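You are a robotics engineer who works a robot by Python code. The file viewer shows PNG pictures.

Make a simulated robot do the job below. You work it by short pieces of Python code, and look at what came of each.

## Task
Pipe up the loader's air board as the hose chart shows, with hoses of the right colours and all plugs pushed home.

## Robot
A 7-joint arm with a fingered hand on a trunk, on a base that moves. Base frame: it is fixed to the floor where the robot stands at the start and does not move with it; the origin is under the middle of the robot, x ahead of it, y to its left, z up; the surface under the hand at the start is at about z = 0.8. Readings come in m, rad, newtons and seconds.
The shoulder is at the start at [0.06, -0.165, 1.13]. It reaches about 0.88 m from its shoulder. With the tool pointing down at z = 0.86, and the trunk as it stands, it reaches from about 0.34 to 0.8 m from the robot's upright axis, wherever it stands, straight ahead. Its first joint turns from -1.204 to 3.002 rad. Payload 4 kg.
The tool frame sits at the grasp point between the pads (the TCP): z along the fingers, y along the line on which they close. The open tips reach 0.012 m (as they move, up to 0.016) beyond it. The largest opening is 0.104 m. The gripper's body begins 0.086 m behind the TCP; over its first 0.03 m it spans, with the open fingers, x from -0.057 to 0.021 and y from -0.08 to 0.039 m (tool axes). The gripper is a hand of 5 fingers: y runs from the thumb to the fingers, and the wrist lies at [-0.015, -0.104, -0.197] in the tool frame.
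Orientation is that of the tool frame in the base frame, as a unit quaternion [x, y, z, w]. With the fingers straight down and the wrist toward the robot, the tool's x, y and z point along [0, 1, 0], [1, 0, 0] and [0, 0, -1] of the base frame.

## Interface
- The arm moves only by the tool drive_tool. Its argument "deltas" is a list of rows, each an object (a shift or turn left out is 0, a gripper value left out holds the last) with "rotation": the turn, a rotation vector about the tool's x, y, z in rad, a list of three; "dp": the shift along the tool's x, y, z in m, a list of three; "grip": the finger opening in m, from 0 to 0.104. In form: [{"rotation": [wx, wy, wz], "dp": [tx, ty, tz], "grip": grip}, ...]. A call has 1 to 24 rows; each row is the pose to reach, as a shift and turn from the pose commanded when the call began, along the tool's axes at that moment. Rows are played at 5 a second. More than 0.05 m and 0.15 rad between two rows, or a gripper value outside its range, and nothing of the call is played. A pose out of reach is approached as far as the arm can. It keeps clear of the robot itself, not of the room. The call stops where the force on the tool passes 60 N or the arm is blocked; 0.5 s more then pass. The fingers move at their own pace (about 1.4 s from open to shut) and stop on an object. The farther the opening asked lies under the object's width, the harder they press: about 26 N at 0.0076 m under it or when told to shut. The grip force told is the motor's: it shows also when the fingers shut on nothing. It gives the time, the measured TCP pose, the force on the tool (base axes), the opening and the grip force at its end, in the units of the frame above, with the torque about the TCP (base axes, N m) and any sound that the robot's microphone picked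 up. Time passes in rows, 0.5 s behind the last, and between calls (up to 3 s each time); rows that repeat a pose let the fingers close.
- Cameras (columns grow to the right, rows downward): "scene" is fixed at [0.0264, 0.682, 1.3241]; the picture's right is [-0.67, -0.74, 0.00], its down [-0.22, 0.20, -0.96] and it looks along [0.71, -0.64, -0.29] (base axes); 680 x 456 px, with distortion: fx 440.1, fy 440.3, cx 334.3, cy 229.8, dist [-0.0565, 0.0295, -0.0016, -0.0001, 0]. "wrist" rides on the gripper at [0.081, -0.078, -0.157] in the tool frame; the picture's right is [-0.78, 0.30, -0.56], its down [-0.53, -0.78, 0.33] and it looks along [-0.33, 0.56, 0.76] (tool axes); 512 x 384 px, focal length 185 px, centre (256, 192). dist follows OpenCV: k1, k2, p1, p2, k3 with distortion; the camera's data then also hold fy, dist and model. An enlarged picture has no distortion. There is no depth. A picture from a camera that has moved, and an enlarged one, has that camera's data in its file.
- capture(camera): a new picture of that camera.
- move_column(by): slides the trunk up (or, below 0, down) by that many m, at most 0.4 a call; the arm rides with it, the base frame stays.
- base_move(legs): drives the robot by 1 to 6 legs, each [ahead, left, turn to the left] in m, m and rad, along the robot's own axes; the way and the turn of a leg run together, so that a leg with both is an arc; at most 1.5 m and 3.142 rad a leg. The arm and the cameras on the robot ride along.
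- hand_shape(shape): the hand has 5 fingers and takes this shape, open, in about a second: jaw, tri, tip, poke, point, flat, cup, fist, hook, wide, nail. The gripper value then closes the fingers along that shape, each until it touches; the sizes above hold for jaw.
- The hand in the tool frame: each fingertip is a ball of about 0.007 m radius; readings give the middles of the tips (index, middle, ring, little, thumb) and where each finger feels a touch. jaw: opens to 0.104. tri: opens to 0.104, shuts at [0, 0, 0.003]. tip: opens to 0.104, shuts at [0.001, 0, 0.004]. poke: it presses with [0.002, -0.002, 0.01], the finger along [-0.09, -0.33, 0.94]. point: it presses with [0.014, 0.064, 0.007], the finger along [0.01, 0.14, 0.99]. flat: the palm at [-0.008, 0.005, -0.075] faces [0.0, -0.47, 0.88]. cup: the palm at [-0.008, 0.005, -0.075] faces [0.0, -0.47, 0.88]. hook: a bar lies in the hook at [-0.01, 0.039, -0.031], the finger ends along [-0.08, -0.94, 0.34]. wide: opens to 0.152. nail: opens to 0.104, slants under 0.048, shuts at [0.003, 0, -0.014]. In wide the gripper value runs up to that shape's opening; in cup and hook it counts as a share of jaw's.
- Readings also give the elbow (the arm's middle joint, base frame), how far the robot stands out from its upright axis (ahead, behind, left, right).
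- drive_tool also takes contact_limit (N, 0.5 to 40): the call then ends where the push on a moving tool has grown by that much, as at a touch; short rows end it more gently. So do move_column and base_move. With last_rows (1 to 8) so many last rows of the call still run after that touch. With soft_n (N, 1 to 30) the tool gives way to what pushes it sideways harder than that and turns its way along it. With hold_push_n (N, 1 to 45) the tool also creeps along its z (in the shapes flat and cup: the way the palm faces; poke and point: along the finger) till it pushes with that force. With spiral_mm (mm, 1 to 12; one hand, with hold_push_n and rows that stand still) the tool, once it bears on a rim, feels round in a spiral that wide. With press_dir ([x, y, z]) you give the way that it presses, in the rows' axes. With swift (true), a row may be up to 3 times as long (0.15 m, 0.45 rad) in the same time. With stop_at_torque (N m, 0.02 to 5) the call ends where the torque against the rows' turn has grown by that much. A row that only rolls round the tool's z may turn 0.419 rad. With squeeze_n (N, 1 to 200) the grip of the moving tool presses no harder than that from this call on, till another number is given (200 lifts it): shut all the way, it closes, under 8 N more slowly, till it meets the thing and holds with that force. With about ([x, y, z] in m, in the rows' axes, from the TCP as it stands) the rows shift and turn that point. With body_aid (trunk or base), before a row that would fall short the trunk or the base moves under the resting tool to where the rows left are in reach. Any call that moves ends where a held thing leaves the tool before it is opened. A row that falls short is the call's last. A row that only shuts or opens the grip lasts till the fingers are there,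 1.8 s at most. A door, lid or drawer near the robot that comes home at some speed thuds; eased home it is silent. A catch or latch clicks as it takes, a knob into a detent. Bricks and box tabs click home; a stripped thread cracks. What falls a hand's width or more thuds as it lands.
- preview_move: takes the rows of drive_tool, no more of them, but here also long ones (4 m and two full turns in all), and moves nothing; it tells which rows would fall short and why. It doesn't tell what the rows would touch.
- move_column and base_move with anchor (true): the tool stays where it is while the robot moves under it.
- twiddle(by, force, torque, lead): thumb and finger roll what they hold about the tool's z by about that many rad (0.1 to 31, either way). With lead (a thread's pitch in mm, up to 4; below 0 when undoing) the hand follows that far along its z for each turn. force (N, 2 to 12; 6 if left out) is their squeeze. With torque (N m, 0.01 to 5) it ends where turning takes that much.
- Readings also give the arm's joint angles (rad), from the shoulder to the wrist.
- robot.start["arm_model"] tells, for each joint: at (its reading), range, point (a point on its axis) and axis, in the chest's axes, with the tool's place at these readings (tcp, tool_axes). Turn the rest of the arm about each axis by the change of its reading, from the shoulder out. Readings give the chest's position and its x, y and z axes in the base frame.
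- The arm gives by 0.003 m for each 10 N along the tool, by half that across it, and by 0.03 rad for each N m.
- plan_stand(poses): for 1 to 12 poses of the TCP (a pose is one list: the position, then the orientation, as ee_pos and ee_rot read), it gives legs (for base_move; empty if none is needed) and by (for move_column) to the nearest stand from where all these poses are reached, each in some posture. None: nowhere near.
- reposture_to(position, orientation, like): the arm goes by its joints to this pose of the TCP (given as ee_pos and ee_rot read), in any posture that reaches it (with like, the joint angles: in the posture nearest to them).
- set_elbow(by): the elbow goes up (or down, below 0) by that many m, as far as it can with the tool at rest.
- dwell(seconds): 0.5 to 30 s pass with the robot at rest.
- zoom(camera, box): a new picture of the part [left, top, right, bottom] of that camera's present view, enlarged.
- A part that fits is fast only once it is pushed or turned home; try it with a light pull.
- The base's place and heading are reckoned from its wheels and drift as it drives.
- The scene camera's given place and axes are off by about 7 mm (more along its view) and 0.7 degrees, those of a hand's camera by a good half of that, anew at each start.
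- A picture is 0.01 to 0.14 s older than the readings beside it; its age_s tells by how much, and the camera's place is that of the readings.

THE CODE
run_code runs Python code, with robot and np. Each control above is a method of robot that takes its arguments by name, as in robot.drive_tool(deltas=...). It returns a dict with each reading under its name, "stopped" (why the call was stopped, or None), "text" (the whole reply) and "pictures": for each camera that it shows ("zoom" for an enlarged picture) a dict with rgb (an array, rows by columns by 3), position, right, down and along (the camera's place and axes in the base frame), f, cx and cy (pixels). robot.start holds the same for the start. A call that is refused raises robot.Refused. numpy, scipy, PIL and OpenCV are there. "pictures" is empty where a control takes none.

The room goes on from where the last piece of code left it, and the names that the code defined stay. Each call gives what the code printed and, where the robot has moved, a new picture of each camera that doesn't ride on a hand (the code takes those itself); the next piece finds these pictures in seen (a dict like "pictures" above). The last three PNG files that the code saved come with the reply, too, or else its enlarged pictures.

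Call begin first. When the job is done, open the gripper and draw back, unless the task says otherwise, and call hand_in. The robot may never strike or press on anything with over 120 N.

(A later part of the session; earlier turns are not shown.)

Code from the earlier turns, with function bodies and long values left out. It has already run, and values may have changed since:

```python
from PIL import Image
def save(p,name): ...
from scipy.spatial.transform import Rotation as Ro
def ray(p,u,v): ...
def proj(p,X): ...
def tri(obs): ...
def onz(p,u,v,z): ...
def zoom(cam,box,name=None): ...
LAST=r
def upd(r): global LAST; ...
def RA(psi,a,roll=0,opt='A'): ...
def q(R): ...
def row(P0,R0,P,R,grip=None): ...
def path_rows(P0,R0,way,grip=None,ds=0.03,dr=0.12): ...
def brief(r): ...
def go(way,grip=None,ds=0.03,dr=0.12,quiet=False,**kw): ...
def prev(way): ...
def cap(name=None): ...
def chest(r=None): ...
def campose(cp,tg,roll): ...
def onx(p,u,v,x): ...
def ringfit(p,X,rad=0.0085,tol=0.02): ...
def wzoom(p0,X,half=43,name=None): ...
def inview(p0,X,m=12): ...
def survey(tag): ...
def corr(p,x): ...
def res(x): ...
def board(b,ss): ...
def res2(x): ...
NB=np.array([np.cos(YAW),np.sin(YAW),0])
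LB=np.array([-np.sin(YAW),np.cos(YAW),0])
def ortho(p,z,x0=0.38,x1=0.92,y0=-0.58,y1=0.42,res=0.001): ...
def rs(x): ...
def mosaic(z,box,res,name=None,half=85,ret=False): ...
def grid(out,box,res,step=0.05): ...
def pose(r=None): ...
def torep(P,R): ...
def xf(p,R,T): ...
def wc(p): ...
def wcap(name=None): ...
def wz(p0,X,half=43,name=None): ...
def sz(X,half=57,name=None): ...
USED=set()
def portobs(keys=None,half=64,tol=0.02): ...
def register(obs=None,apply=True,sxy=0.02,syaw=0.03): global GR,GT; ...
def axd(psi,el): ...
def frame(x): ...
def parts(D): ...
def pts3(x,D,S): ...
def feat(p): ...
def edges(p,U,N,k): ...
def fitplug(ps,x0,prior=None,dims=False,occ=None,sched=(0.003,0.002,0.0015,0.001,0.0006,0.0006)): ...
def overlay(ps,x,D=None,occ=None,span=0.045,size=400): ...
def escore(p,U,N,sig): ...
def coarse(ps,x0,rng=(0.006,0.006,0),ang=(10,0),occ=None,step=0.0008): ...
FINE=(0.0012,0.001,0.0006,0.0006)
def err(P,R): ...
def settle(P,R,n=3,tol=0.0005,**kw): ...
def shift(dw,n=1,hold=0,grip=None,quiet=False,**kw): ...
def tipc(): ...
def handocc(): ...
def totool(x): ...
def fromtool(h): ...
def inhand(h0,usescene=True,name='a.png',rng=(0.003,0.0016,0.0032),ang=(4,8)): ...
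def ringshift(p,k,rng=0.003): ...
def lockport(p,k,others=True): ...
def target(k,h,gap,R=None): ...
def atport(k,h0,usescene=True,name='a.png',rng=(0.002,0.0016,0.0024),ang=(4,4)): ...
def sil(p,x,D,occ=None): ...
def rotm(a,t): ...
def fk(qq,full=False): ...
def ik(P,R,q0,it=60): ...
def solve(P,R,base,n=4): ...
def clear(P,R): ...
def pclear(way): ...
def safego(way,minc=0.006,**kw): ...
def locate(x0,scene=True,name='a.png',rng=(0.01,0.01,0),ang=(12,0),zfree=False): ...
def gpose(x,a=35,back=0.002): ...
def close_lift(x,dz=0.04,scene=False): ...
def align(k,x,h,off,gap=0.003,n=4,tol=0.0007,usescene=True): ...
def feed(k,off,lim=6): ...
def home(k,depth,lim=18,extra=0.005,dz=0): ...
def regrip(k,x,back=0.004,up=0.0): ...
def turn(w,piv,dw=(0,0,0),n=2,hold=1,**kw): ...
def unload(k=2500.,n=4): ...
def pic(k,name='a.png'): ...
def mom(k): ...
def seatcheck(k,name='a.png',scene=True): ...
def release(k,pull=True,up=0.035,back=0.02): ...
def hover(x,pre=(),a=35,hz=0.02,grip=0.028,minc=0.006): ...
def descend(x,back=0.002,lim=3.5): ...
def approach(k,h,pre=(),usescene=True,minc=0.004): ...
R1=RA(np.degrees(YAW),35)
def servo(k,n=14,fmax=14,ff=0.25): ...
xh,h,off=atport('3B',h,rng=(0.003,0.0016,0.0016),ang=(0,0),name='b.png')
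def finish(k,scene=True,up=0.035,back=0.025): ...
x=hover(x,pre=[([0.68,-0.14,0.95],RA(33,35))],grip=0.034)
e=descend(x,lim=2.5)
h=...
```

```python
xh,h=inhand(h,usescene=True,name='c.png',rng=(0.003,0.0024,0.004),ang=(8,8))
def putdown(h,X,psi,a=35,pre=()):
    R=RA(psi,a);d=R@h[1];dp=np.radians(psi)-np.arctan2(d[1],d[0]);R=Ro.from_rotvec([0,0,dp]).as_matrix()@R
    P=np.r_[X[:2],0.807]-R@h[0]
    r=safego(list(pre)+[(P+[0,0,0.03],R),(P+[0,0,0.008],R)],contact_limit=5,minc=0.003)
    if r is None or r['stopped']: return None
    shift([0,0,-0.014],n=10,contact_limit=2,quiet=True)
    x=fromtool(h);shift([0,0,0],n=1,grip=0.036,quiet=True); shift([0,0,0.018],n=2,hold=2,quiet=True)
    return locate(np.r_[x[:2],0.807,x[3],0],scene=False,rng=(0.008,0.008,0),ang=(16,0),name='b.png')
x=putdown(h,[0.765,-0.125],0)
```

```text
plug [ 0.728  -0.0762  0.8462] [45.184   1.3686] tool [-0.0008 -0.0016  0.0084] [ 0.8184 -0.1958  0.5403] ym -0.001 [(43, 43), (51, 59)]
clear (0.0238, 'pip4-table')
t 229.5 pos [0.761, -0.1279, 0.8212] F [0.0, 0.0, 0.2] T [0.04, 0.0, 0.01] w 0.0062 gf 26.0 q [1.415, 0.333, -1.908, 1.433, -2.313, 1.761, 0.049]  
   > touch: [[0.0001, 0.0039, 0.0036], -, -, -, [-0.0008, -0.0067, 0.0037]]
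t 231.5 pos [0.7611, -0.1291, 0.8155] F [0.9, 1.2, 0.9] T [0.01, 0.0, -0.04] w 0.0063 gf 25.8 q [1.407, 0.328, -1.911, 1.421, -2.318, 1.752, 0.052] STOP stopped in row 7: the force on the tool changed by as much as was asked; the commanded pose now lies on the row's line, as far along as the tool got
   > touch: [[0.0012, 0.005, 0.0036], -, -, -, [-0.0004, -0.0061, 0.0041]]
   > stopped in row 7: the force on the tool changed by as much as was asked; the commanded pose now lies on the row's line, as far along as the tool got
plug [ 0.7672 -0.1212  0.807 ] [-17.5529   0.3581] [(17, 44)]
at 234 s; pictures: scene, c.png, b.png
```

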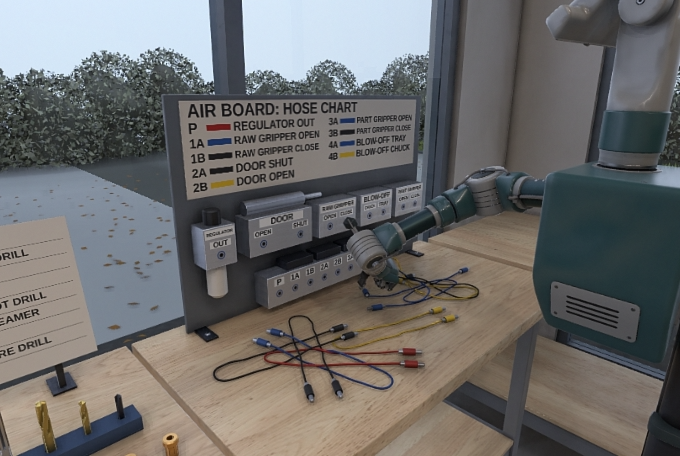

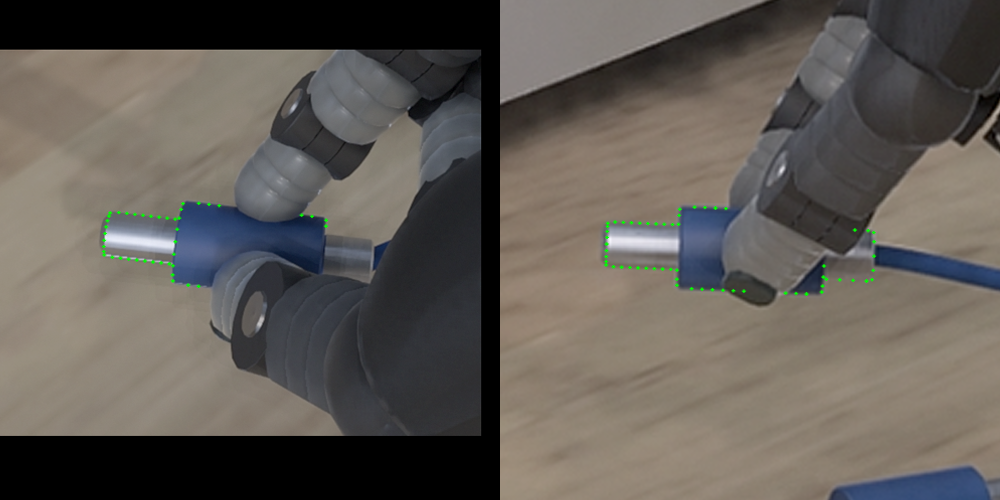

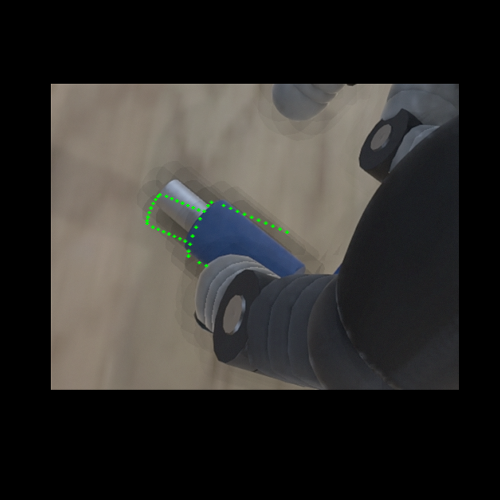

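```python
x=locate(np.r_[0.767,-0.120,0.807,np.radians(-36),0],scene=True,rng=(0.008,0.008,0),ang=(16,0),name='c.png')
P,R=gpose(x); print(clear(P,R),prev([(P+[0,0,0.02],R),(P,R)]))
```

```text
plug [ 0.7681 -0.1195  0.8071] [-33.6453  -0.3284] [(43, 44), (47, 49)]
(0.0116, 'pip4-table') every row is in reach
at 234 s; pictures: scene, c.png
```

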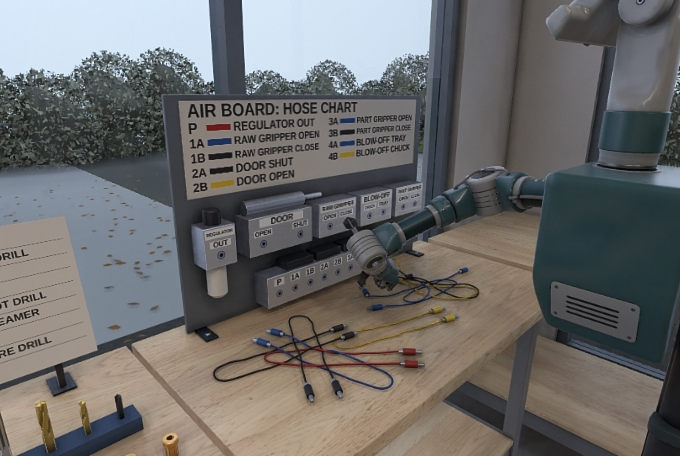

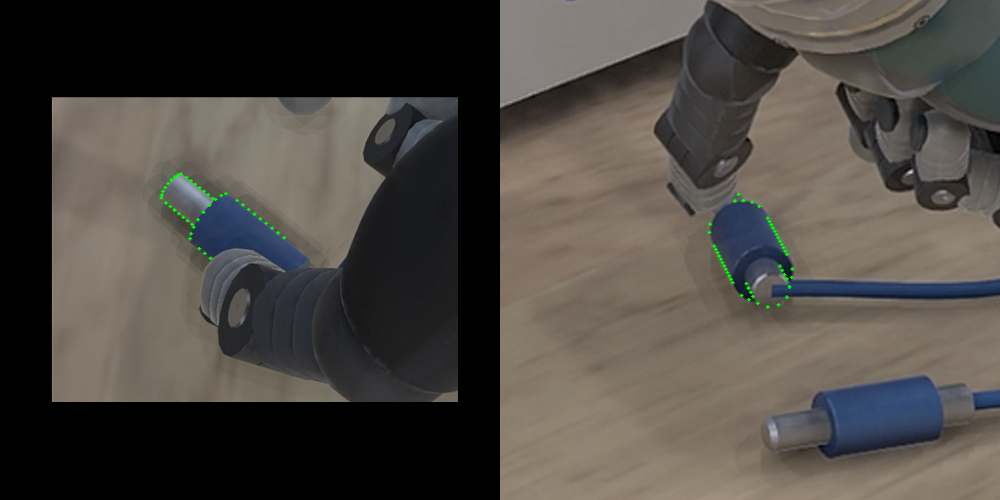

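```python
def descend(x,back=0.002,lim=4):
    Xg=x[:3]-back*axd(x[3],0)
    e=Xg+[0,0,0.008]-tipc(); r=shift(e,n=3,hold=1,quiet=True,contact_limit=4)
    e=Xg+[0,0,0.001]-tipc(); r=shift(e,n=4,hold=2,quiet=True,contact_limit=lim)
    for i in range(4):
        F=LAST.get('mean force',LAST['ft_force'])
        if F[2]>1.5: break
        r=shift([0,0,-0.0012],n=1,hold=2,quiet=True)
    e=tipc()-Xg; d=axd(x[3],0); print('tip-target along,left,up',np.round(1000*np.array([e@d,e@np.cross([0,0,1],d),e[2]]),1),LAST.get('mean force',LAST['ft_force']),LAST['gripper_width'],LAST.get('touch'))
    return e
def close_lift(x,dz=0.04,scene=True):
    r=upd(robot.drive_tool(deltas=[{'grip':0.0}],squeeze_n=200)); brief(r)
    h0=list(totool(x));f=np.array(r['fingertips']);h0[0][1]=(f[0,1]+f[4,1])/2+0.001
    shift([0,0,dz],n=5,hold=1);print(np.array(LAST['fingertips'])[[0,4]].ravel())
    return inhand(h0,usescene=scene,rng=(0.004,0.0024,0.0024) if scene else (0.004,0.003,0.0),ang=(12,4) if scene else (12,0))
P,R=gpose(x); safego([(P+[0,0,0.02],R)],grip=0.032); upd(robot.dwell(seconds=0.5))
x=locate(x,scene=False,rng=(0.005,0.005,0),ang=(8,0),name='b.png')
e=descend(x)
if abs(e[2])<0.0038: xh,h=close_lift(x)
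```

```text
clear (0.0316, 'pip4-table')
t 235.5 pos [0.7632, -0.1191, 0.8293] F [0.5, 0.5, 0.1] T [0.01, -0.02, 0.02] w 0.0303 gf 0.1 q [1.4, 0.147, -1.861, 1.087, -2.103, 1.904, 0.194]  
plug [ 0.768  -0.1188  0.8071] [-34.055    0.1233] [(50, 50)]
tip-target along,left,up [-0.3 -1.   2.6] [-0.25, 0.6, 3.54] 0.0327 [[-0.0054, 0.0241, 0.0106], None, None, None, [-0.0053, -0.0248, 0.0112]]
t 239.3 pos [0.7623, -0.1196, 0.8122] F [-0.51, 0.93, 3.63] T [0.07, -0.06, 0.05] w 0.0145 gf 0.0 q [1.372, 0.14, -1.873, 1.061, -2.119, 1.871, 0.197]  
   > touch: [-, -, -, -, [-0.0046, -0.0215, 0.0127]]
t 241.0 pos [0.7619, -0.1233, 0.8516] F [0.3, 0.4, -0.2] T [-0.04, 0.0, 0.01] w 0.0084 gf 12.0 q [1.438, 0.173, -1.85, 1.141, -2.086, 1.936, 0.194]  
   > touch: [[0.0009, 0.0052, 0.0039], -, -, -, [0.0007, -0.0087, 0.0035]]
[ 0.0005  0.0099  0.0042  0.0006 -0.0143  0.0032]
plug [ 0.766  -0.1173  0.8476] [-31.9114  -1.2782] tool [-0.0013 -0.0035  0.0039] [ 0.8069 -0.0233  0.5902] ym -0.0022 [(45, 45), (19, 41)]
at 241 s; pictures: scene, b.png, a.png
```

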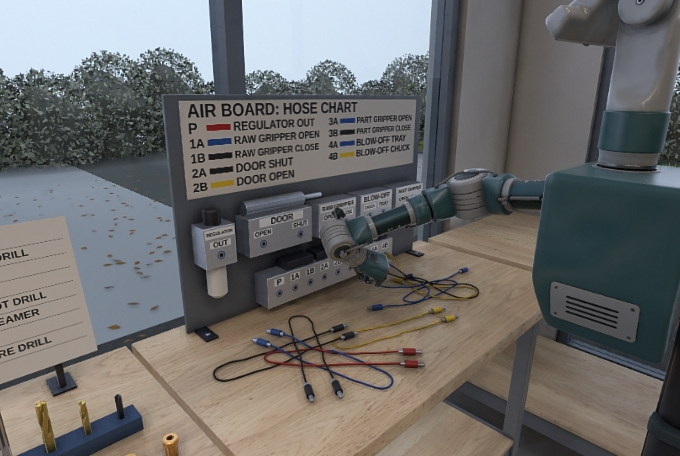

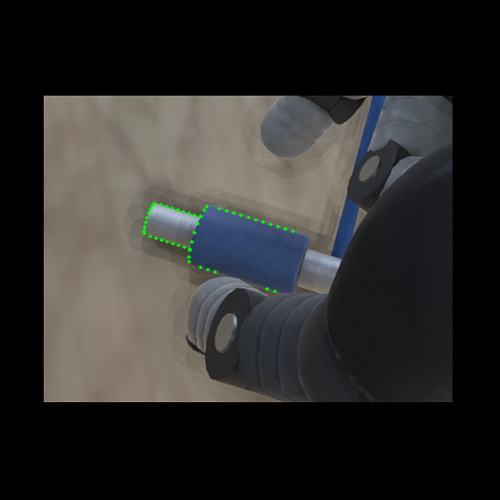

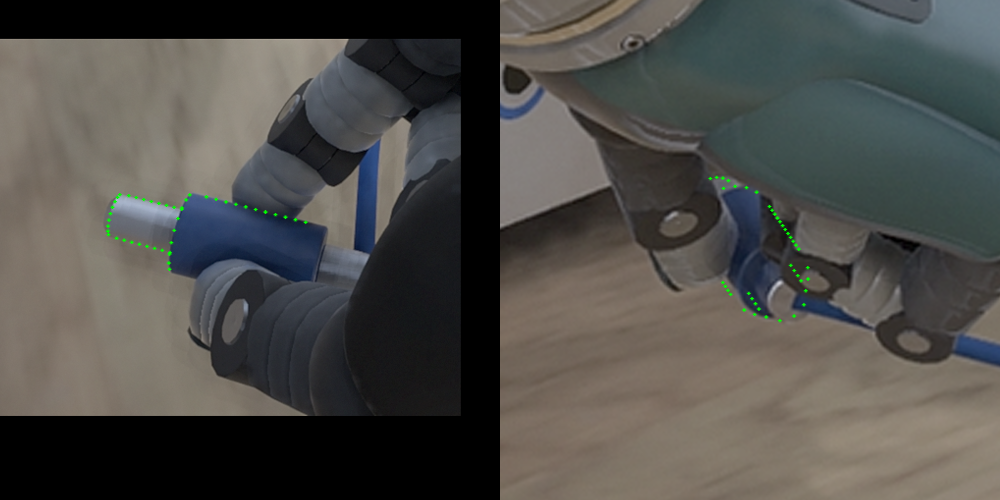

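```python
def insert(k,h,pre=(),usescene=True,minc=0.004):
    global xh,off,hh
    res_=approach(k,h,pre,usescene,minc)
    if res_ is None: print('approach failed');return False
    xh,hh,off=res_
    if np.hypot(off[1],off[2])>0.0011: print('not aligned');return False
    feed(k,off,lim=5)
    xh,hh,off=atport(k,hh,usescene,rng=(0.003,0.0016,0.0016),ang=(0,0),name='b.png')
    if off[0]<0.002: print('not in');return False
    sn=servo(k); pic(k)
    return sn
sn=insert('3A',h,pre=[([0.76,-0.13,0.865],R1)])
if sn: finish('3A')
```

```text
clear (0.0444, 'pip-3B')
t 243.5 pos [0.7761, -0.1464, 0.8616] F [-0.4, 0.5, 0.1] T [0.01, -0.01, 0.0] w 0.0082 gf 11.5 q [1.588, 0.431, -2.037, 1.59, -2.311, 1.616, -0.03]  
   > touch: [[0.0009, 0.0049, 0.0038], -, -, -, [0.0023, -0.0084, 0.0031]]
plug [ 0.7801 -0.1399  0.8579] [-3.1117 -3.3861] tool [-0.     -0.0028  0.0046] [0.7689 0.0478 0.6376] ym -0.0018 [(38, 45), (24, 41)]
clear (0.0161, 'pip-3B')
  ring [('3A', [0.1, 0.5], 0.58)]
  ring [('2A', [0.1, -0.1], 0.56), ('2B', [0.1, -0.0], 0.53), ('3A', [0.0, -0.1], 0.44)]
3A tip (in,left,up) mm [-7.8 -0.5  2.5] yaw,el [2.2 5.2] tool [-0.0005 -0.0004  0.0058] [0.8221 0.0077 0.5693] ym -0.0018 [(35, 41), (40, 45)]
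  ring [('3A', [0.4, 1.4], 0.43)]
  ring [('2A', [0.1, -0.1], 0.54), ('2B', [0.1, -0.0], 0.51), ('3A', [-0.0, -0.1], 0.41)]
3A tip (in,left,up) mm [-5.3  0.3  0.1] yaw,el [0.5 0.1] tool [ 0.0001 -0.0008  0.0052] [0.8231 0.0066 0.5679] ym -0.0018 [(42, 44), (41, 43)]
clear (0.0176, 'pip-3B') (0.0166, 'pip-3B')
t 249.4 pos [0.8222, -0.1441, 0.8567] F [0.5, 0.6, -0.3] T [0.0, -0.01, -0.02] w 0.0063 gf 25.9 q [1.569, 0.379, -2.021, 1.386, -2.29, 1.485, -0.187] STOP stopped in row 11: the force on the tool changed by as much as was asked; the commanded pose now lies on the row's line, as far along as the tool got
   > touch: [[0.0007, 0.0048, 0.0046], -, -, -, [0.0008, -0.0081, 0.0027]]
   > stopped in row 11: the force on the tool changed by as much as was asked; the commanded pose now lies on the row's line, as far along as the tool got
tip depth by arm 4.4
  ring [('3A', [-0.6, 1.3], 0.22)]
  ring [('2A', [0.1, -0.0], 0.53), ('2B', [0.1, -0.1], 0.48), ('3A', [-0.3, 0.1], 0.25)]
3A tip (in,left,up) mm [ 4.9 -0.4 -0.1] yaw,el [ 1.6 -1.8] tool [0.0006 0.0001 0.0054] [ 0.8039 -0.0128  0.5946] ym -0.0016 [(26, 26), (24, 29)]
0 F [-3.  -0.5 -0.1] m [ 0.02 -0.01  0.02] d [1.9 0.7 1.9] gf 25.9 tips [  0  10   4   2 -13   2]  
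1 F [-4.1 -2.  -0.1] m [ 0.   -0.05 -0.01] d [2.3 0.6 1.4] gf 25.9 tips [  0  10   4   2 -13   2]  
2 F [-6.8 -1.8  0.6] m [0.02 0.02 0.01] d [3.3 1.2 0.2] gf 26.3 tips [  0  10   4   0 -13   2]  
3 F [-8.9 -2.2  0.3] m [-0.03 -0.02 -0.02] d [ 4.5 -0.1  0.6] gf 25.4 tips [  0  10   4   0 -13   2]  
4 F [-10.9  -3.9   1.8] m [ 0.01 -0.04  0.02] d [ 4.2  1.  -1.1] gf 26.2 tips [  1  10   4   1 -12   2]  
5 F [-10.8  -3.4   2.1] m [-0.03 -0.01 -0.03] d [ 8.4  1.  -0.7] gf 25.7 tips [  1  10   4   1 -12   2] snap 
final push [-9.7, -3.8, 1.8]
unloaded [0.49, -1.14, -1.44]
pull N 3.9 moved mm -0.3
t 262.1 pos [0.8047, -0.1437, 0.8927] F [-0.1, 1.0, -0.8] T [0.01, -0.05, 0.03] w 0.0285 gf 0.1 q [1.637, 0.428, -2.0, 1.515, -2.262, 1.562, -0.175]  
3A gap mm 3.7 [(10, 41)] ring 0.06
3A gap mm 0.3 [(37, 41)] ring 0.03
at 262 s; pictures: scene, b.png, a.png, c.png
```

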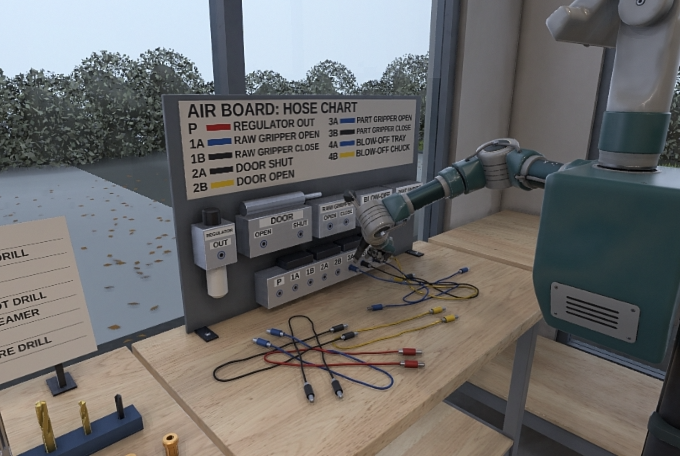

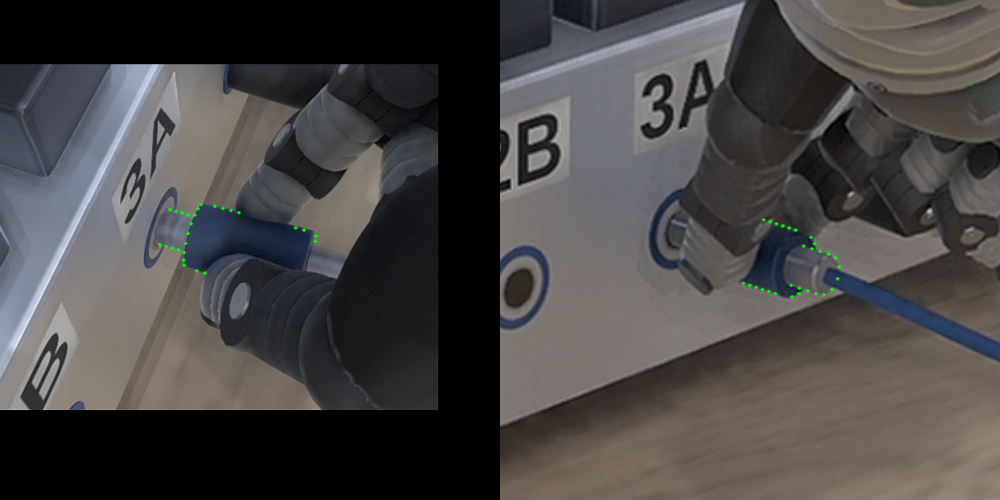

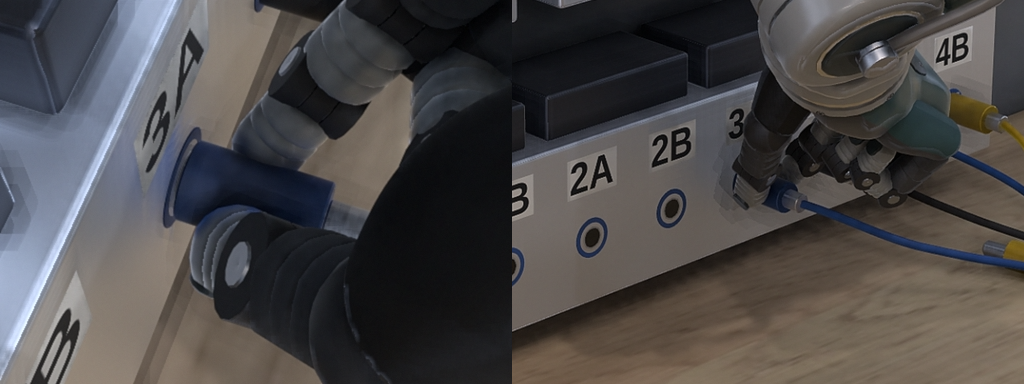

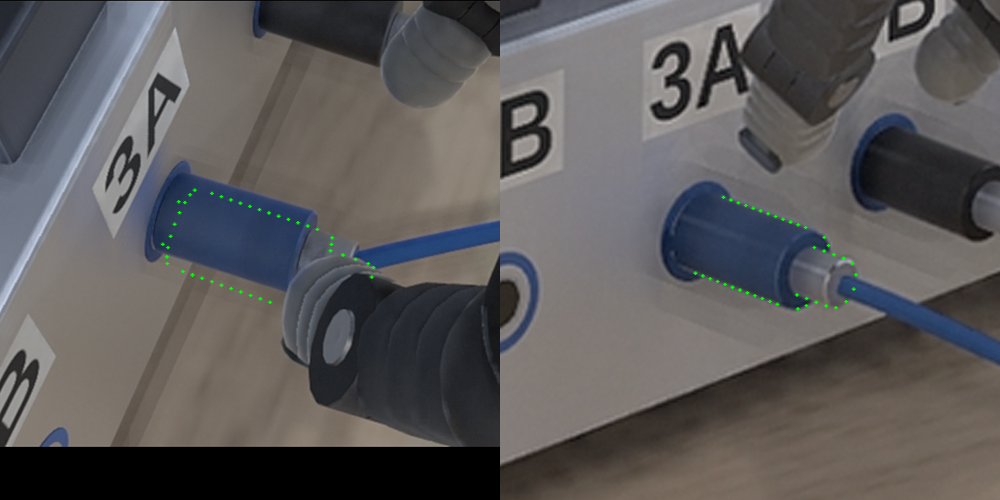

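```python
def close_lift(x,dz=0.04,scene=True):
    r=upd(robot.drive_tool(deltas=[{'grip':0.0}]*8,squeeze_n=200)); brief(r)
    h0=list(totool(x));f=np.array(r['fingertips']);h0[0][1]=(f[0,1]+f[4,1])/2+0.001
    shift([0,0,0.004],n=2,hold=3,quiet=True)
    shift([0,0,dz-0.004],n=5,hold=1);print(np.array(LAST['fingertips'])[[0,4]].ravel())
    return inhand(h0,usescene=scene,rng=(0.004,0.0024,0.0024) if scene else (0.004,0.003,0.0),ang=(12,4) if scene else (12,0))
safego([([0.70,-0.15,0.95],RA(0,35)),([0.60,-0.2,0.93],RA(-40,35))])
x=locate(np.r_[0.576,-0.177,0.807,np.radians(-107),0],scene=False,name='c.png')
x=hover(x,grip=0.033)
e=descend(x)
if abs(e[2])<0.0038: xh,h=close_lift(x,scene=False)
```

```text
clear (0.0669, 'cam-face')
t 265.2 pos [0.5985, -0.2034, 0.929] F [0.4, -0.1, 0.0] T [-0.01, -0.02, 0.01] w 0.0285 gf 0.0 q [1.885, 0.475, -2.182, 1.958, -1.592, 1.897, 0.721]  
Traceback (most recent call last):
  File "code57", line 9, in <module>
    x=locate(np.r_[0.576,-0.177,0.807,np.radians(-107),0],scene=False,name='c.png')
  File "code27", line 24, in locate
    x=fitplug(ps,x,occ=occ,sched=FINE,prior=None if zfree else (lambda y:[(y[2]-0.807)/0.0003,y[4]/0.02]))
  File "code17", line 60, in fitplug
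    s=least_squares(f,x[:n],x_scale=np.array([.001]*3+[.05]*2+[.001]*6)[:n],max_nfev=30);x[:n]=s.x
  File "code17", line 58, in f
    r_=np.concatenate(o);r_=np.sign(r_)*np.sqrt(np.log1p(r_**2))
ValueError: need at least one array to concatenate
at 265 s; pictures: scene, 570_zoom.png
```

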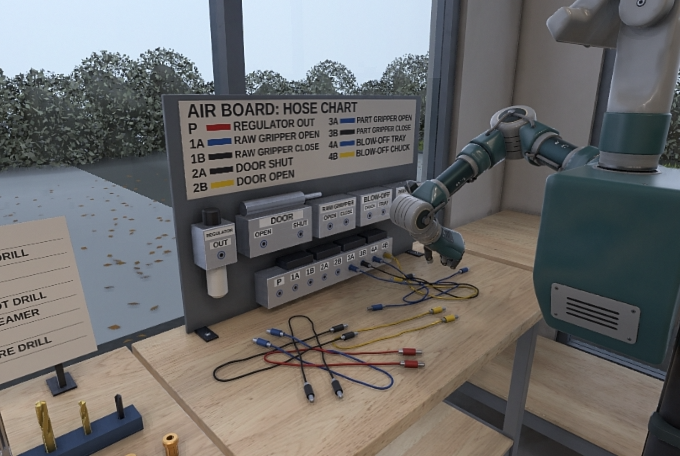

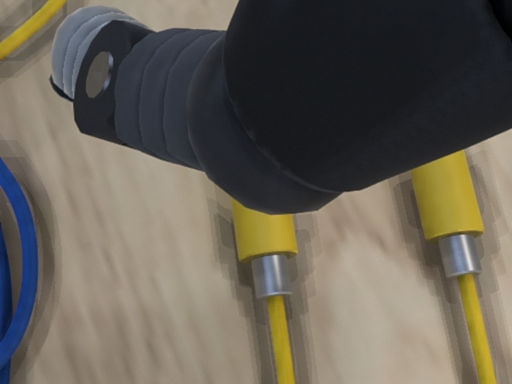

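```python
def slocate(x0,name='c.png',rng=(0.01,0.01,0),ang=(12,0)):
    ps=[sz(x0[:3],57)];x=coarse(ps,x0,rng=rng,ang=ang)
    x=fitplug(ps,x,sched=FINE,prior=lambda y:[(y[2]-0.807)/0.0001,y[4]/0.01]);print('plug',x[:3],np.degrees(x[3:]),fitplug.q)
    if name: Image.fromarray(overlay(ps,x,size=500,span=0.06)).save(name)
    return x
x=slocate(np.r_[0.576,-0.177,0.807,np.radians(-107),0])
x=hover(x,grip=0.033)
if x is not None:
    e=descend(x)
    if abs(e[2])<0.0038: xh,h=close_lift(x,scene=False)
```

```text
plug [ 0.578  -0.1761  0.807 ] [-106.4691   -0.3041] [(69, 71)]
clear (0.0315, 'pip4-table')
t 268.2 pos [0.5781, -0.176, 0.8283] F [-0.5, -0.1, -0.6] T [-0.04, -0.03, 0.0] w 0.0325 gf 0.1 q [1.566, 0.37, -2.166, 1.269, -1.011, 1.782, 1.274]  
plug [ 0.5771 -0.173   0.8069] [-106.6161   -0.0147] [(52, 52)]
t 271.5 pos [0.5766, -0.1718, 0.8119] F [1.13, -0.31, 3.6] T [-0.03, 0.01, 0.01] w 0.0349 gf 0.0 q [1.532, 0.351, -2.168, 1.243, -1.023, 1.761, 1.271] STOP stopped in row 6: the force on the tool changed by as much as was asked; the commanded pose now lies on the row's line, as far along as the tool got
   > touch: [[-0.005, 0.0234, 0.0114], -, -, -, [-0.0064, -0.0261, 0.0114]]
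   > stopped in row 6: the force on the tool changed by as much as was asked; the commanded pose now lies on the row's line, as far along as the tool got
tip-target along,left,up [-0.6 -0.6  2. ] [1.13, -0.31, 3.6] 0.0349 [[-0.005, 0.0234, 0.0114], None, None, None, [-0.0064, -0.0261, 0.0114]]
t 273.6 pos [0.5764, -0.1718, 0.812] F [0.21, -0.13, 1.67] T [-0.02, -0.01, -0.03] w 0.0085 gf 14.0 q [1.532, 0.351, -2.168, 1.243, -1.023, 1.763, 1.271]  
   > touch: [[0.0052, 0.0026, 0.0044], -, -, -, [-0.0008, -0.01, 0.0049]]
t 276.4 pos [0.575, -0.1686, 0.8513] F [1.0, -0.6, -0.1] T [-0.01, -0.01, 0.0] w 0.0087 gf 11.7 q [1.606, 0.384, -2.143, 1.318, -0.991, 1.806, 1.309]  
   > touch: [[0.001, 0.0035, 0.0044], -, -, -, [-0.0003, -0.0091, 0.0039]]
[ 0.0018  0.0076  0.0049  0.0024 -0.0137  0.0027]
plug [ 0.5768 -0.1741  0.8445] [-110.6532    0.1321] tool [ 0.0032 -0.0031  0.0105] [0.8229 0.0679 0.5641] ym -0.0031 [(44, 44)]
at 276 s; pictures: scene, c.png, b.png, a.png
```

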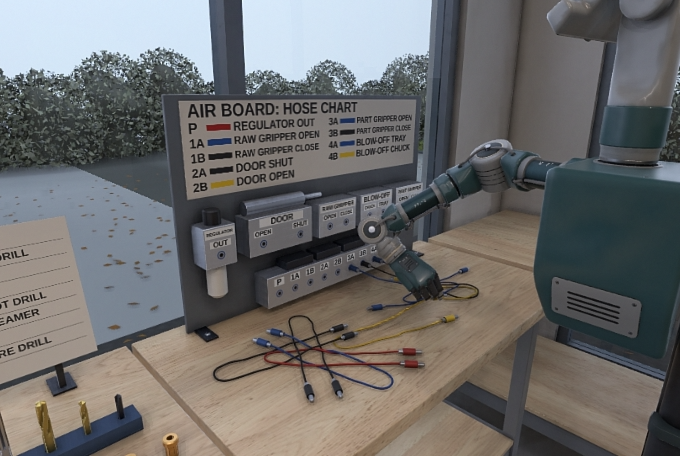

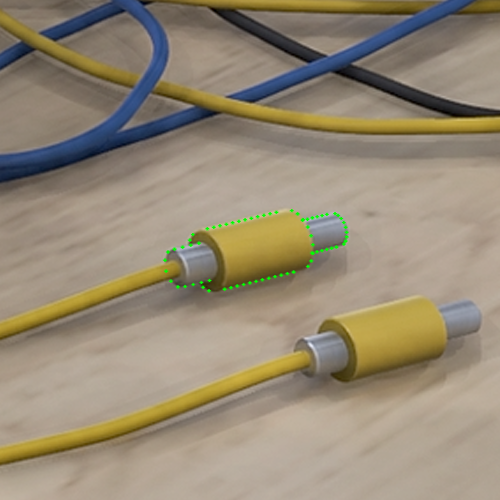

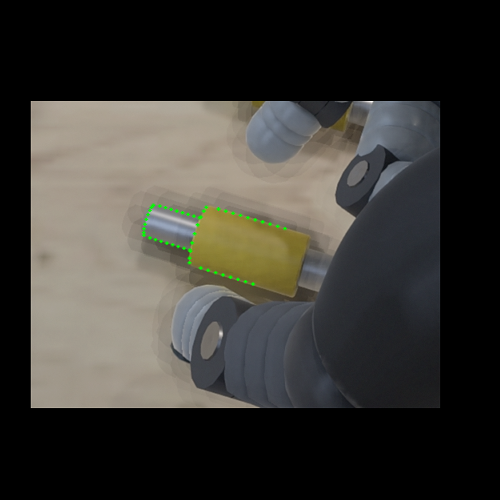

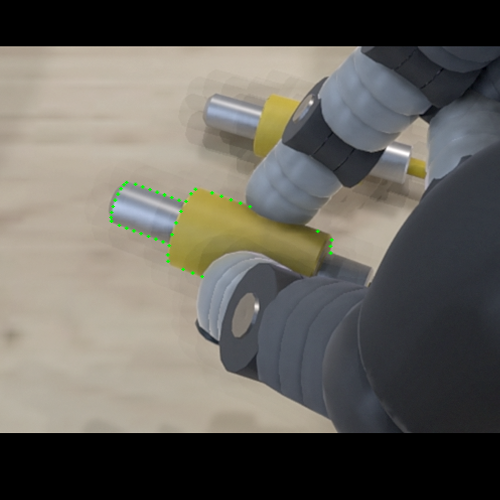

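```python
sn=insert('2B',h,pre=[([0.62,-0.12,0.87],RA(-60,35)),([0.70,-0.09,0.875],RA(-5,35))])
if sn: finish('2B')
```

```text
clear (0.0485, 'pip-3A')
t 285.6 pos [0.7685, -0.1003, 0.8668] F [-0.3, 0.7, -1.1] T [-0.04, 0.04, 0.0] w 0.0088 gf 12.0 q [1.73, 0.281, -2.229, 1.595, -2.145, 1.477, 0.03]  
   > touch: [[-0.0002, 0.0046, 0.0051], -, -, -, [0.0008, -0.0093, 0.0041]]
plug [ 0.7744 -0.094   0.8593] [ 2.4761 -6.145 ] tool [-0.0002 -0.0021  0.009 ] [0.7581 0.0473 0.6504] ym -0.0032 [(30, 39), (29, 50)]
clear (0.0202, 'pip-3A')
  ring [('2B', [0.9, 1.2], 0.66)]
  ring [('1B', [0.1, -0.0], 0.59), ('2A', [0.1, -0.0], 0.55), ('2B', [-0.1, -0.0], 0.46)]
2B tip (in,left,up) mm [-8.4  0.7  2.8] yaw,el [2.8 5.4] tool [ 0.0001 -0.0027  0.0085] [0.8181 0.002  0.5751] ym -0.0032 [(37, 41), (46, 51)]
  ring [('2B', [-0.0, 1.1], 0.44)]
  ring [('1B', [0.1, -0.0], 0.57), ('2A', [0.0, -0.0], 0.53), ('2B', [-0.1, -0.1], 0.42)]
2B tip (in,left,up) mm [-5.3  0.2  0.6] yaw,el [-0.2 -0.1] tool [-0.0006 -0.0017  0.0082] [0.8198 0.0077 0.5726] ym -0.0026 [(36, 37), (40, 46)]
clear (0.0213, 'pip-3A') (0.02, 'pip-3A')
t 291.6 pos [0.8223, -0.0942, 0.8594] F [-4.8, -1.1, 0.5] T [-0.01, 0.02, -0.05] w 0.0075 gf 25.9 q [1.641, 0.232, -2.1, 1.333, -2.159, 1.503, -0.129]  
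   > touch: [[0.0013, 0.0041, 0.0041], -, -, -, [-0.0009, -0.0069, 0.0034]]
tip depth by arm 6.8
  ring [('2B', [0.0, 1.7], 0.26)]
  ring [('1B', [0.1, 0.1], 0.55), ('2A', [0.0, 0.0], 0.5), ('2B', [-0.3, 0.2], 0.27)]
2B tip (in,left,up) mm [ 5.2 -0.   0.1] yaw,el [3.6 0. ] tool [-0.0021  0.0005  0.0076] [ 0.8187 -0.0593  0.5711] ym -0.0012 [(22, 22), (28, 31)]
0 F [-6.5 -0.9  1. ] m [-0.04 -0.01 -0.04] d [ 0.1 -0.5 -0.5] gf 25.8 tips [  2   8   4   0 -11   2]  
1 F [-9.2 -1.2  1.8] m [ 0.02  0.01 -0.06] d [ 1.3 -0.8  0.1] gf 26.0 tips [  1   8   4   0 -11   2]  
2 F [-11.3  -3.4   1.6] m [-0.04 -0.01  0.  ] d [ 2.8 -0.8 -0.3] gf 25.8 tips [  1   8   4   0 -11   2]  
3 F [-13.4  -3.8   2.4] m [-0.    0.   -0.01] d [ 3.   1.7 -0.4] gf 26.1 tips [  1   8   4   0 -11   2]  
4 F [-10.3  -4.1   2.6] m [-0.    0.01 -0.02] d [ 7.2  0.7 -0.7] gf 26.3 tips [  1   8   4   1 -11   1] snap 
final push [-12.4, -4.7, 0.6]
t 298.6 pos [0.8291, -0.0923, 0.8639] F [-0.48, -0.28, 6.27] T [0.01, -0.04, 0.02] w 0.0008 gf 25.7 q [1.646, 0.227, -2.093, 1.319, -2.162, 1.497, -0.136] STOP stopped in row 3: the held thing left the tool; the commanded pose is now the measured one
   > stopped in row 3: the held thing left the tool; the commanded pose is now the measured one
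unloaded [-0.21, -0.05, 0.18]
pull N 0.0 moved mm -2.9
t 306.1 pos [0.8005, -0.0943, 0.903] F [-0.8, -0.6, -0.6] T [-0.01, 0.0, 0.01] w 0.0267 gf 0.1 q [1.731, 0.29, -2.07, 1.491, -2.129, 1.585, -0.099]  
2B gap mm 0.7 [(30, 33)] ring 0.35
2B gap mm -3.6 [(34, 39)] ring 0.3
at 306 s; pictures: scene, b.png, a.png, c.png
```

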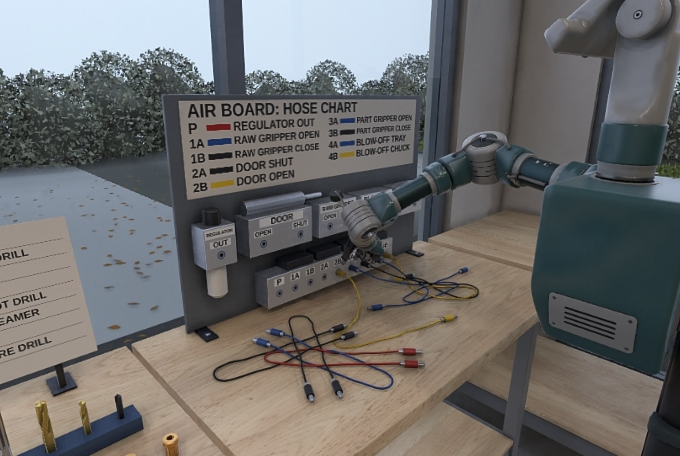

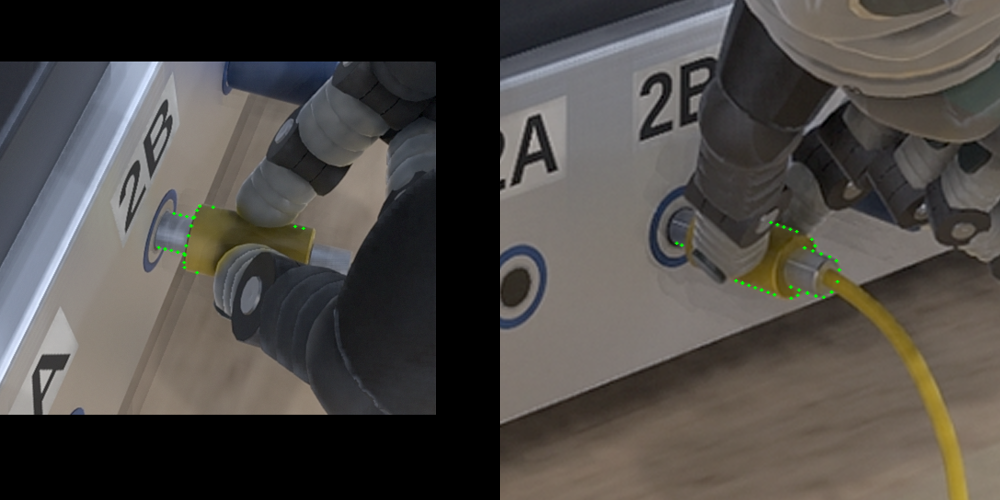

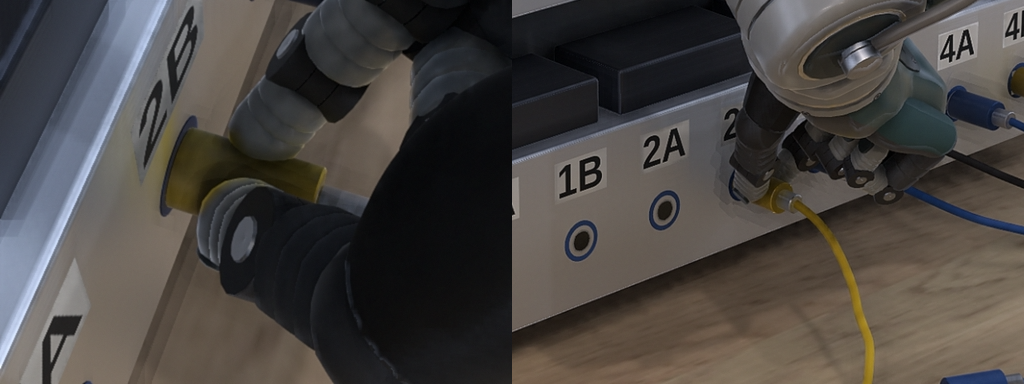

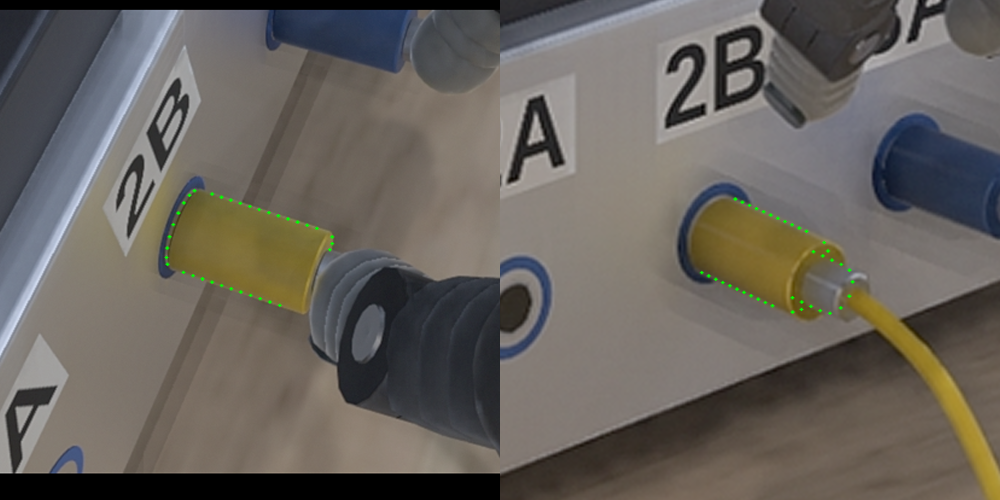

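```python
def release(k,pull=True,up=0.035,back=0.02):
    upd(robot.drive_tool(deltas=[{'grip':0.0}],squeeze_n=14))
    unload()
    if pull and LAST.get('touch'):
        Pb=pose()[0];F=np.array(LAST.get('mean force',LAST['ft_force']))
        for i in range(4):
            shift(-NB*0.0012,n=1,hold=2,quiet=True);F=np.array(LAST['mean force'])
            if F@NB>2.5: break
        print('pull N',round(float(F@NB),1),'moved mm',round(float((pose()[0]-Pb)@NB*1000),1))
        shift(NB*0.0012,n=1,quiet=True)
    shift([0,0,0],n=1,grip=0.028,quiet=True,squeeze_n=200)
    shift(-NB*back+[0,0,up],n=4,hold=1,contact_limit=5)
    USED.add(k)
safego([([0.70,-0.12,0.98],RA(10,35)),([0.62,-0.2,1.03],RA(55,20))])
r=upd(robot.base_move(legs=[[0,0.22,0]])); brief(r); print(r['robot x, y, heading'])
upd(robot.dwell(seconds=0.5))
register()
mosaic(0.807,(0.42,0.86,-0.15,0.42),0.0006,'a.png')
```

```text
clear (0.0736, 'pip-face')
t 309.0 pos [0.6171, -0.2016, 1.0288] F [0.4, -0.3, -0.3] T [-0.04, -0.03, -0.03] w 0.0267 gf 0.0 q [2.278, 1.182, -2.112, 2.32, -2.014, 1.29, -1.236]  
t 311.1 pos [0.6173, 0.012, 1.0301] F [0.2, 0.4, 0.1] T [0.01, -0.02, -0.01] w 0.0267 gf 0.0 q [2.278, 1.183, -2.112, 2.321, -2.014, 1.293, -1.232]  
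[0.1343, 0.213, -0.008]
reg ['P', '1A', '1B', 'RG', 'DO', 'DS', 'RO', 'RC', 'BC', 'BT'] [ 0.0008  0.0009 -0.0009 -0.0005  0.0001  0.0006] rms 0.39
at 312 s; pictures: scene, a.png
```

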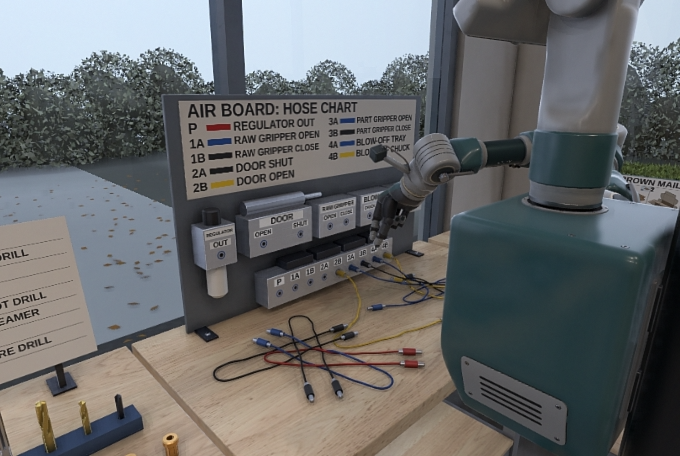

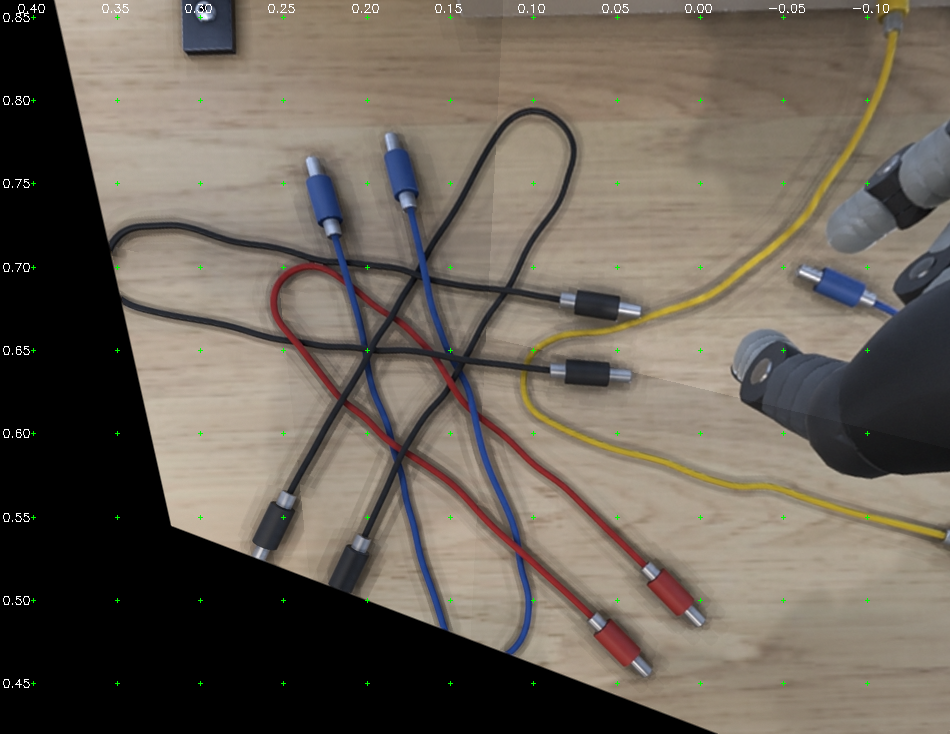

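```python
x=locate(np.r_[0.636,0.067,0.807,np.radians(-93),0],scene=True,name='c.png')
P,R=gpose(x);pre=[([0.62,0.03,0.98],RA(0,35)),([0.62,0.06,0.93],RA(-50,35))]
print(prev(pre+[(P+[0,0,0.07],R),(P+[0,0,0.02],R),(P,R)]),clear(P,R))
x2=hover(x,pre=pre,grip=0.031)
if x2 is not None: x=x2
```

```text
plug [0.6381 0.0726 0.8076] [-93.7459  -4.6681] [(69, 75), (60, 69)]
every row is in reach (0.0121, 'pip4-table')
clear (0.0314, 'wrist-face')
t 317.6 pos [0.6344, 0.0726, 0.8304] F [-0.4, 0.2, -0.3] T [0.0, -0.01, 0.0] w 0.0282 gf 0.0 q [1.585, 0.173, -2.182, 1.058, -1.073, 1.897, 1.047]  
plug [0.6384 0.0716 0.8069] [-92.1036  -2.4669] [(45, 46)]
at 318 s; pictures: scene, c.png, b.png
```

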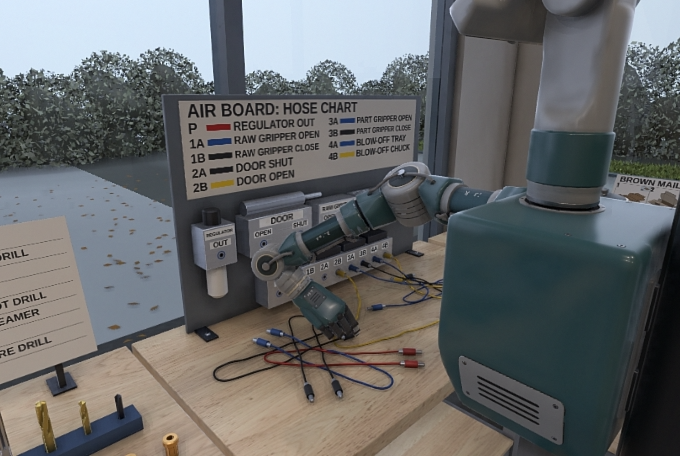

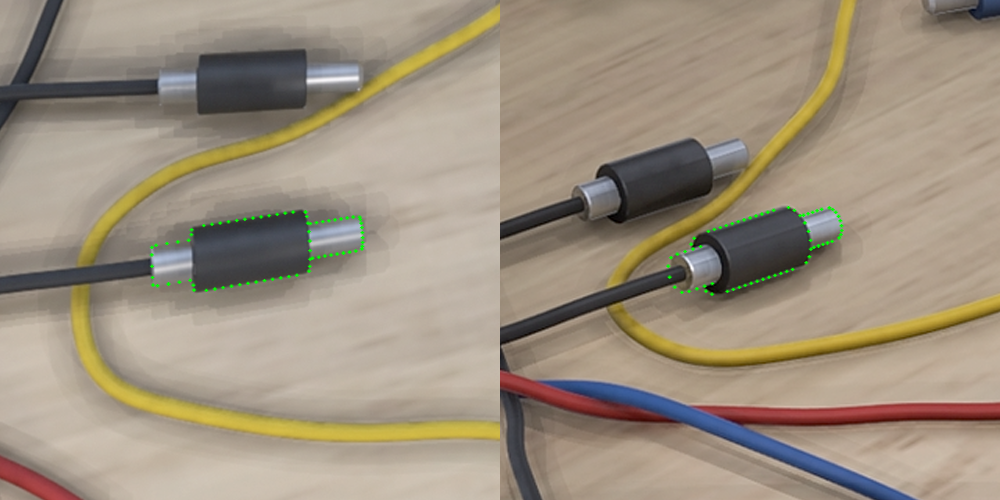

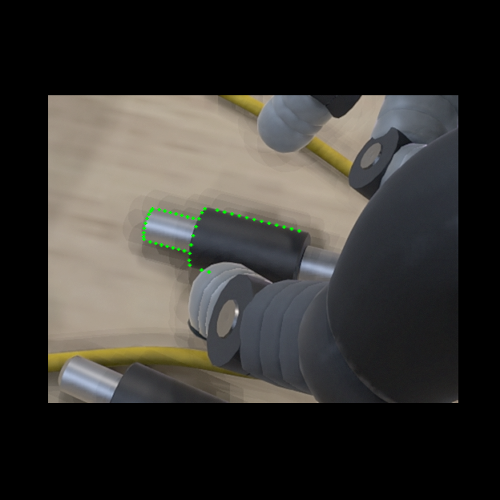

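```python
def sideof(x,s): 
    y=np.array(x,float);y[:3]+=s*np.array([-np.sin(x[3]),np.cos(x[3]),0]);return y
xs=sideof(x,-0.0055)
e=xs[:3]-0.002*axd(x[3],0)+[0,0,0.02]-tipc();shift(e,n=2,hold=1,quiet=True)
e=descend(xs)
p0=wcap();wz(p0,x[:3],50,'b.png')
if abs(e[2])<0.0038: xh,h=close_lift(x,scene=False)
```

```text
t 321.6 pos [0.6328, 0.0717, 0.8123] F [0.6, -0.9, 2.7] T [-0.03, -0.03, 0.0] w 0.0321 gf 0.0 q [1.55, 0.162, -2.189, 1.033, -1.089, 1.873, 1.04] STOP stopped in row 5: the force on the tool changed by as much as was asked; the commanded pose now lies on the row's line, as far along as the tool got
   > touch: [-, -, -, -, [-0.0044, -0.0246, 0.0127]]
   > stopped in row 5: the force on the tool changed by as much as was asked; the commanded pose now lies on the row's line, as far along as the tool got
tip-target along,left,up [-0.4  1.6  2.3] [0.6, -0.9, 2.7] 0.0321 [None, None, None, None, [-0.0044, -0.0246, 0.0127]]
t 323.7 pos [0.6327, 0.0716, 0.8121] F [0.16, 0.28, 1.8] T [0.03, 0.01, 0.03] w 0.0083 gf 11.9 q [1.55, 0.164, -2.189, 1.035, -1.089, 1.873, 1.042]  
   > touch: [[0.0015, 0.0056, 0.0042], -, -, -, [0.0002, -0.0102, 0.0045]]
t 326.4 pos [0.6313, 0.0706, 0.8508] F [-0.1, 0.2, -0.7] T [-0.01, 0.01, -0.01] w 0.0084 gf 11.8 q [1.623, 0.195, -2.162, 1.105, -1.061, 1.918, 1.072]  
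   > touch: [[0.0029, 0.0049, 0.004], -, -, -, [0.0023, -0.0088, 0.0031]]
[ 0.0014  0.0086  0.004   0.0021 -0.0141  0.0028]
plug [0.6353 0.0715 0.8477] [-93.923   -2.8202] tool [ 0.0011 -0.0023  0.0045] [0.79   0.0062 0.613 ] ym -0.0028 [(42, 42)]
at 326 s; pictures: scene, b.png, a.png
```

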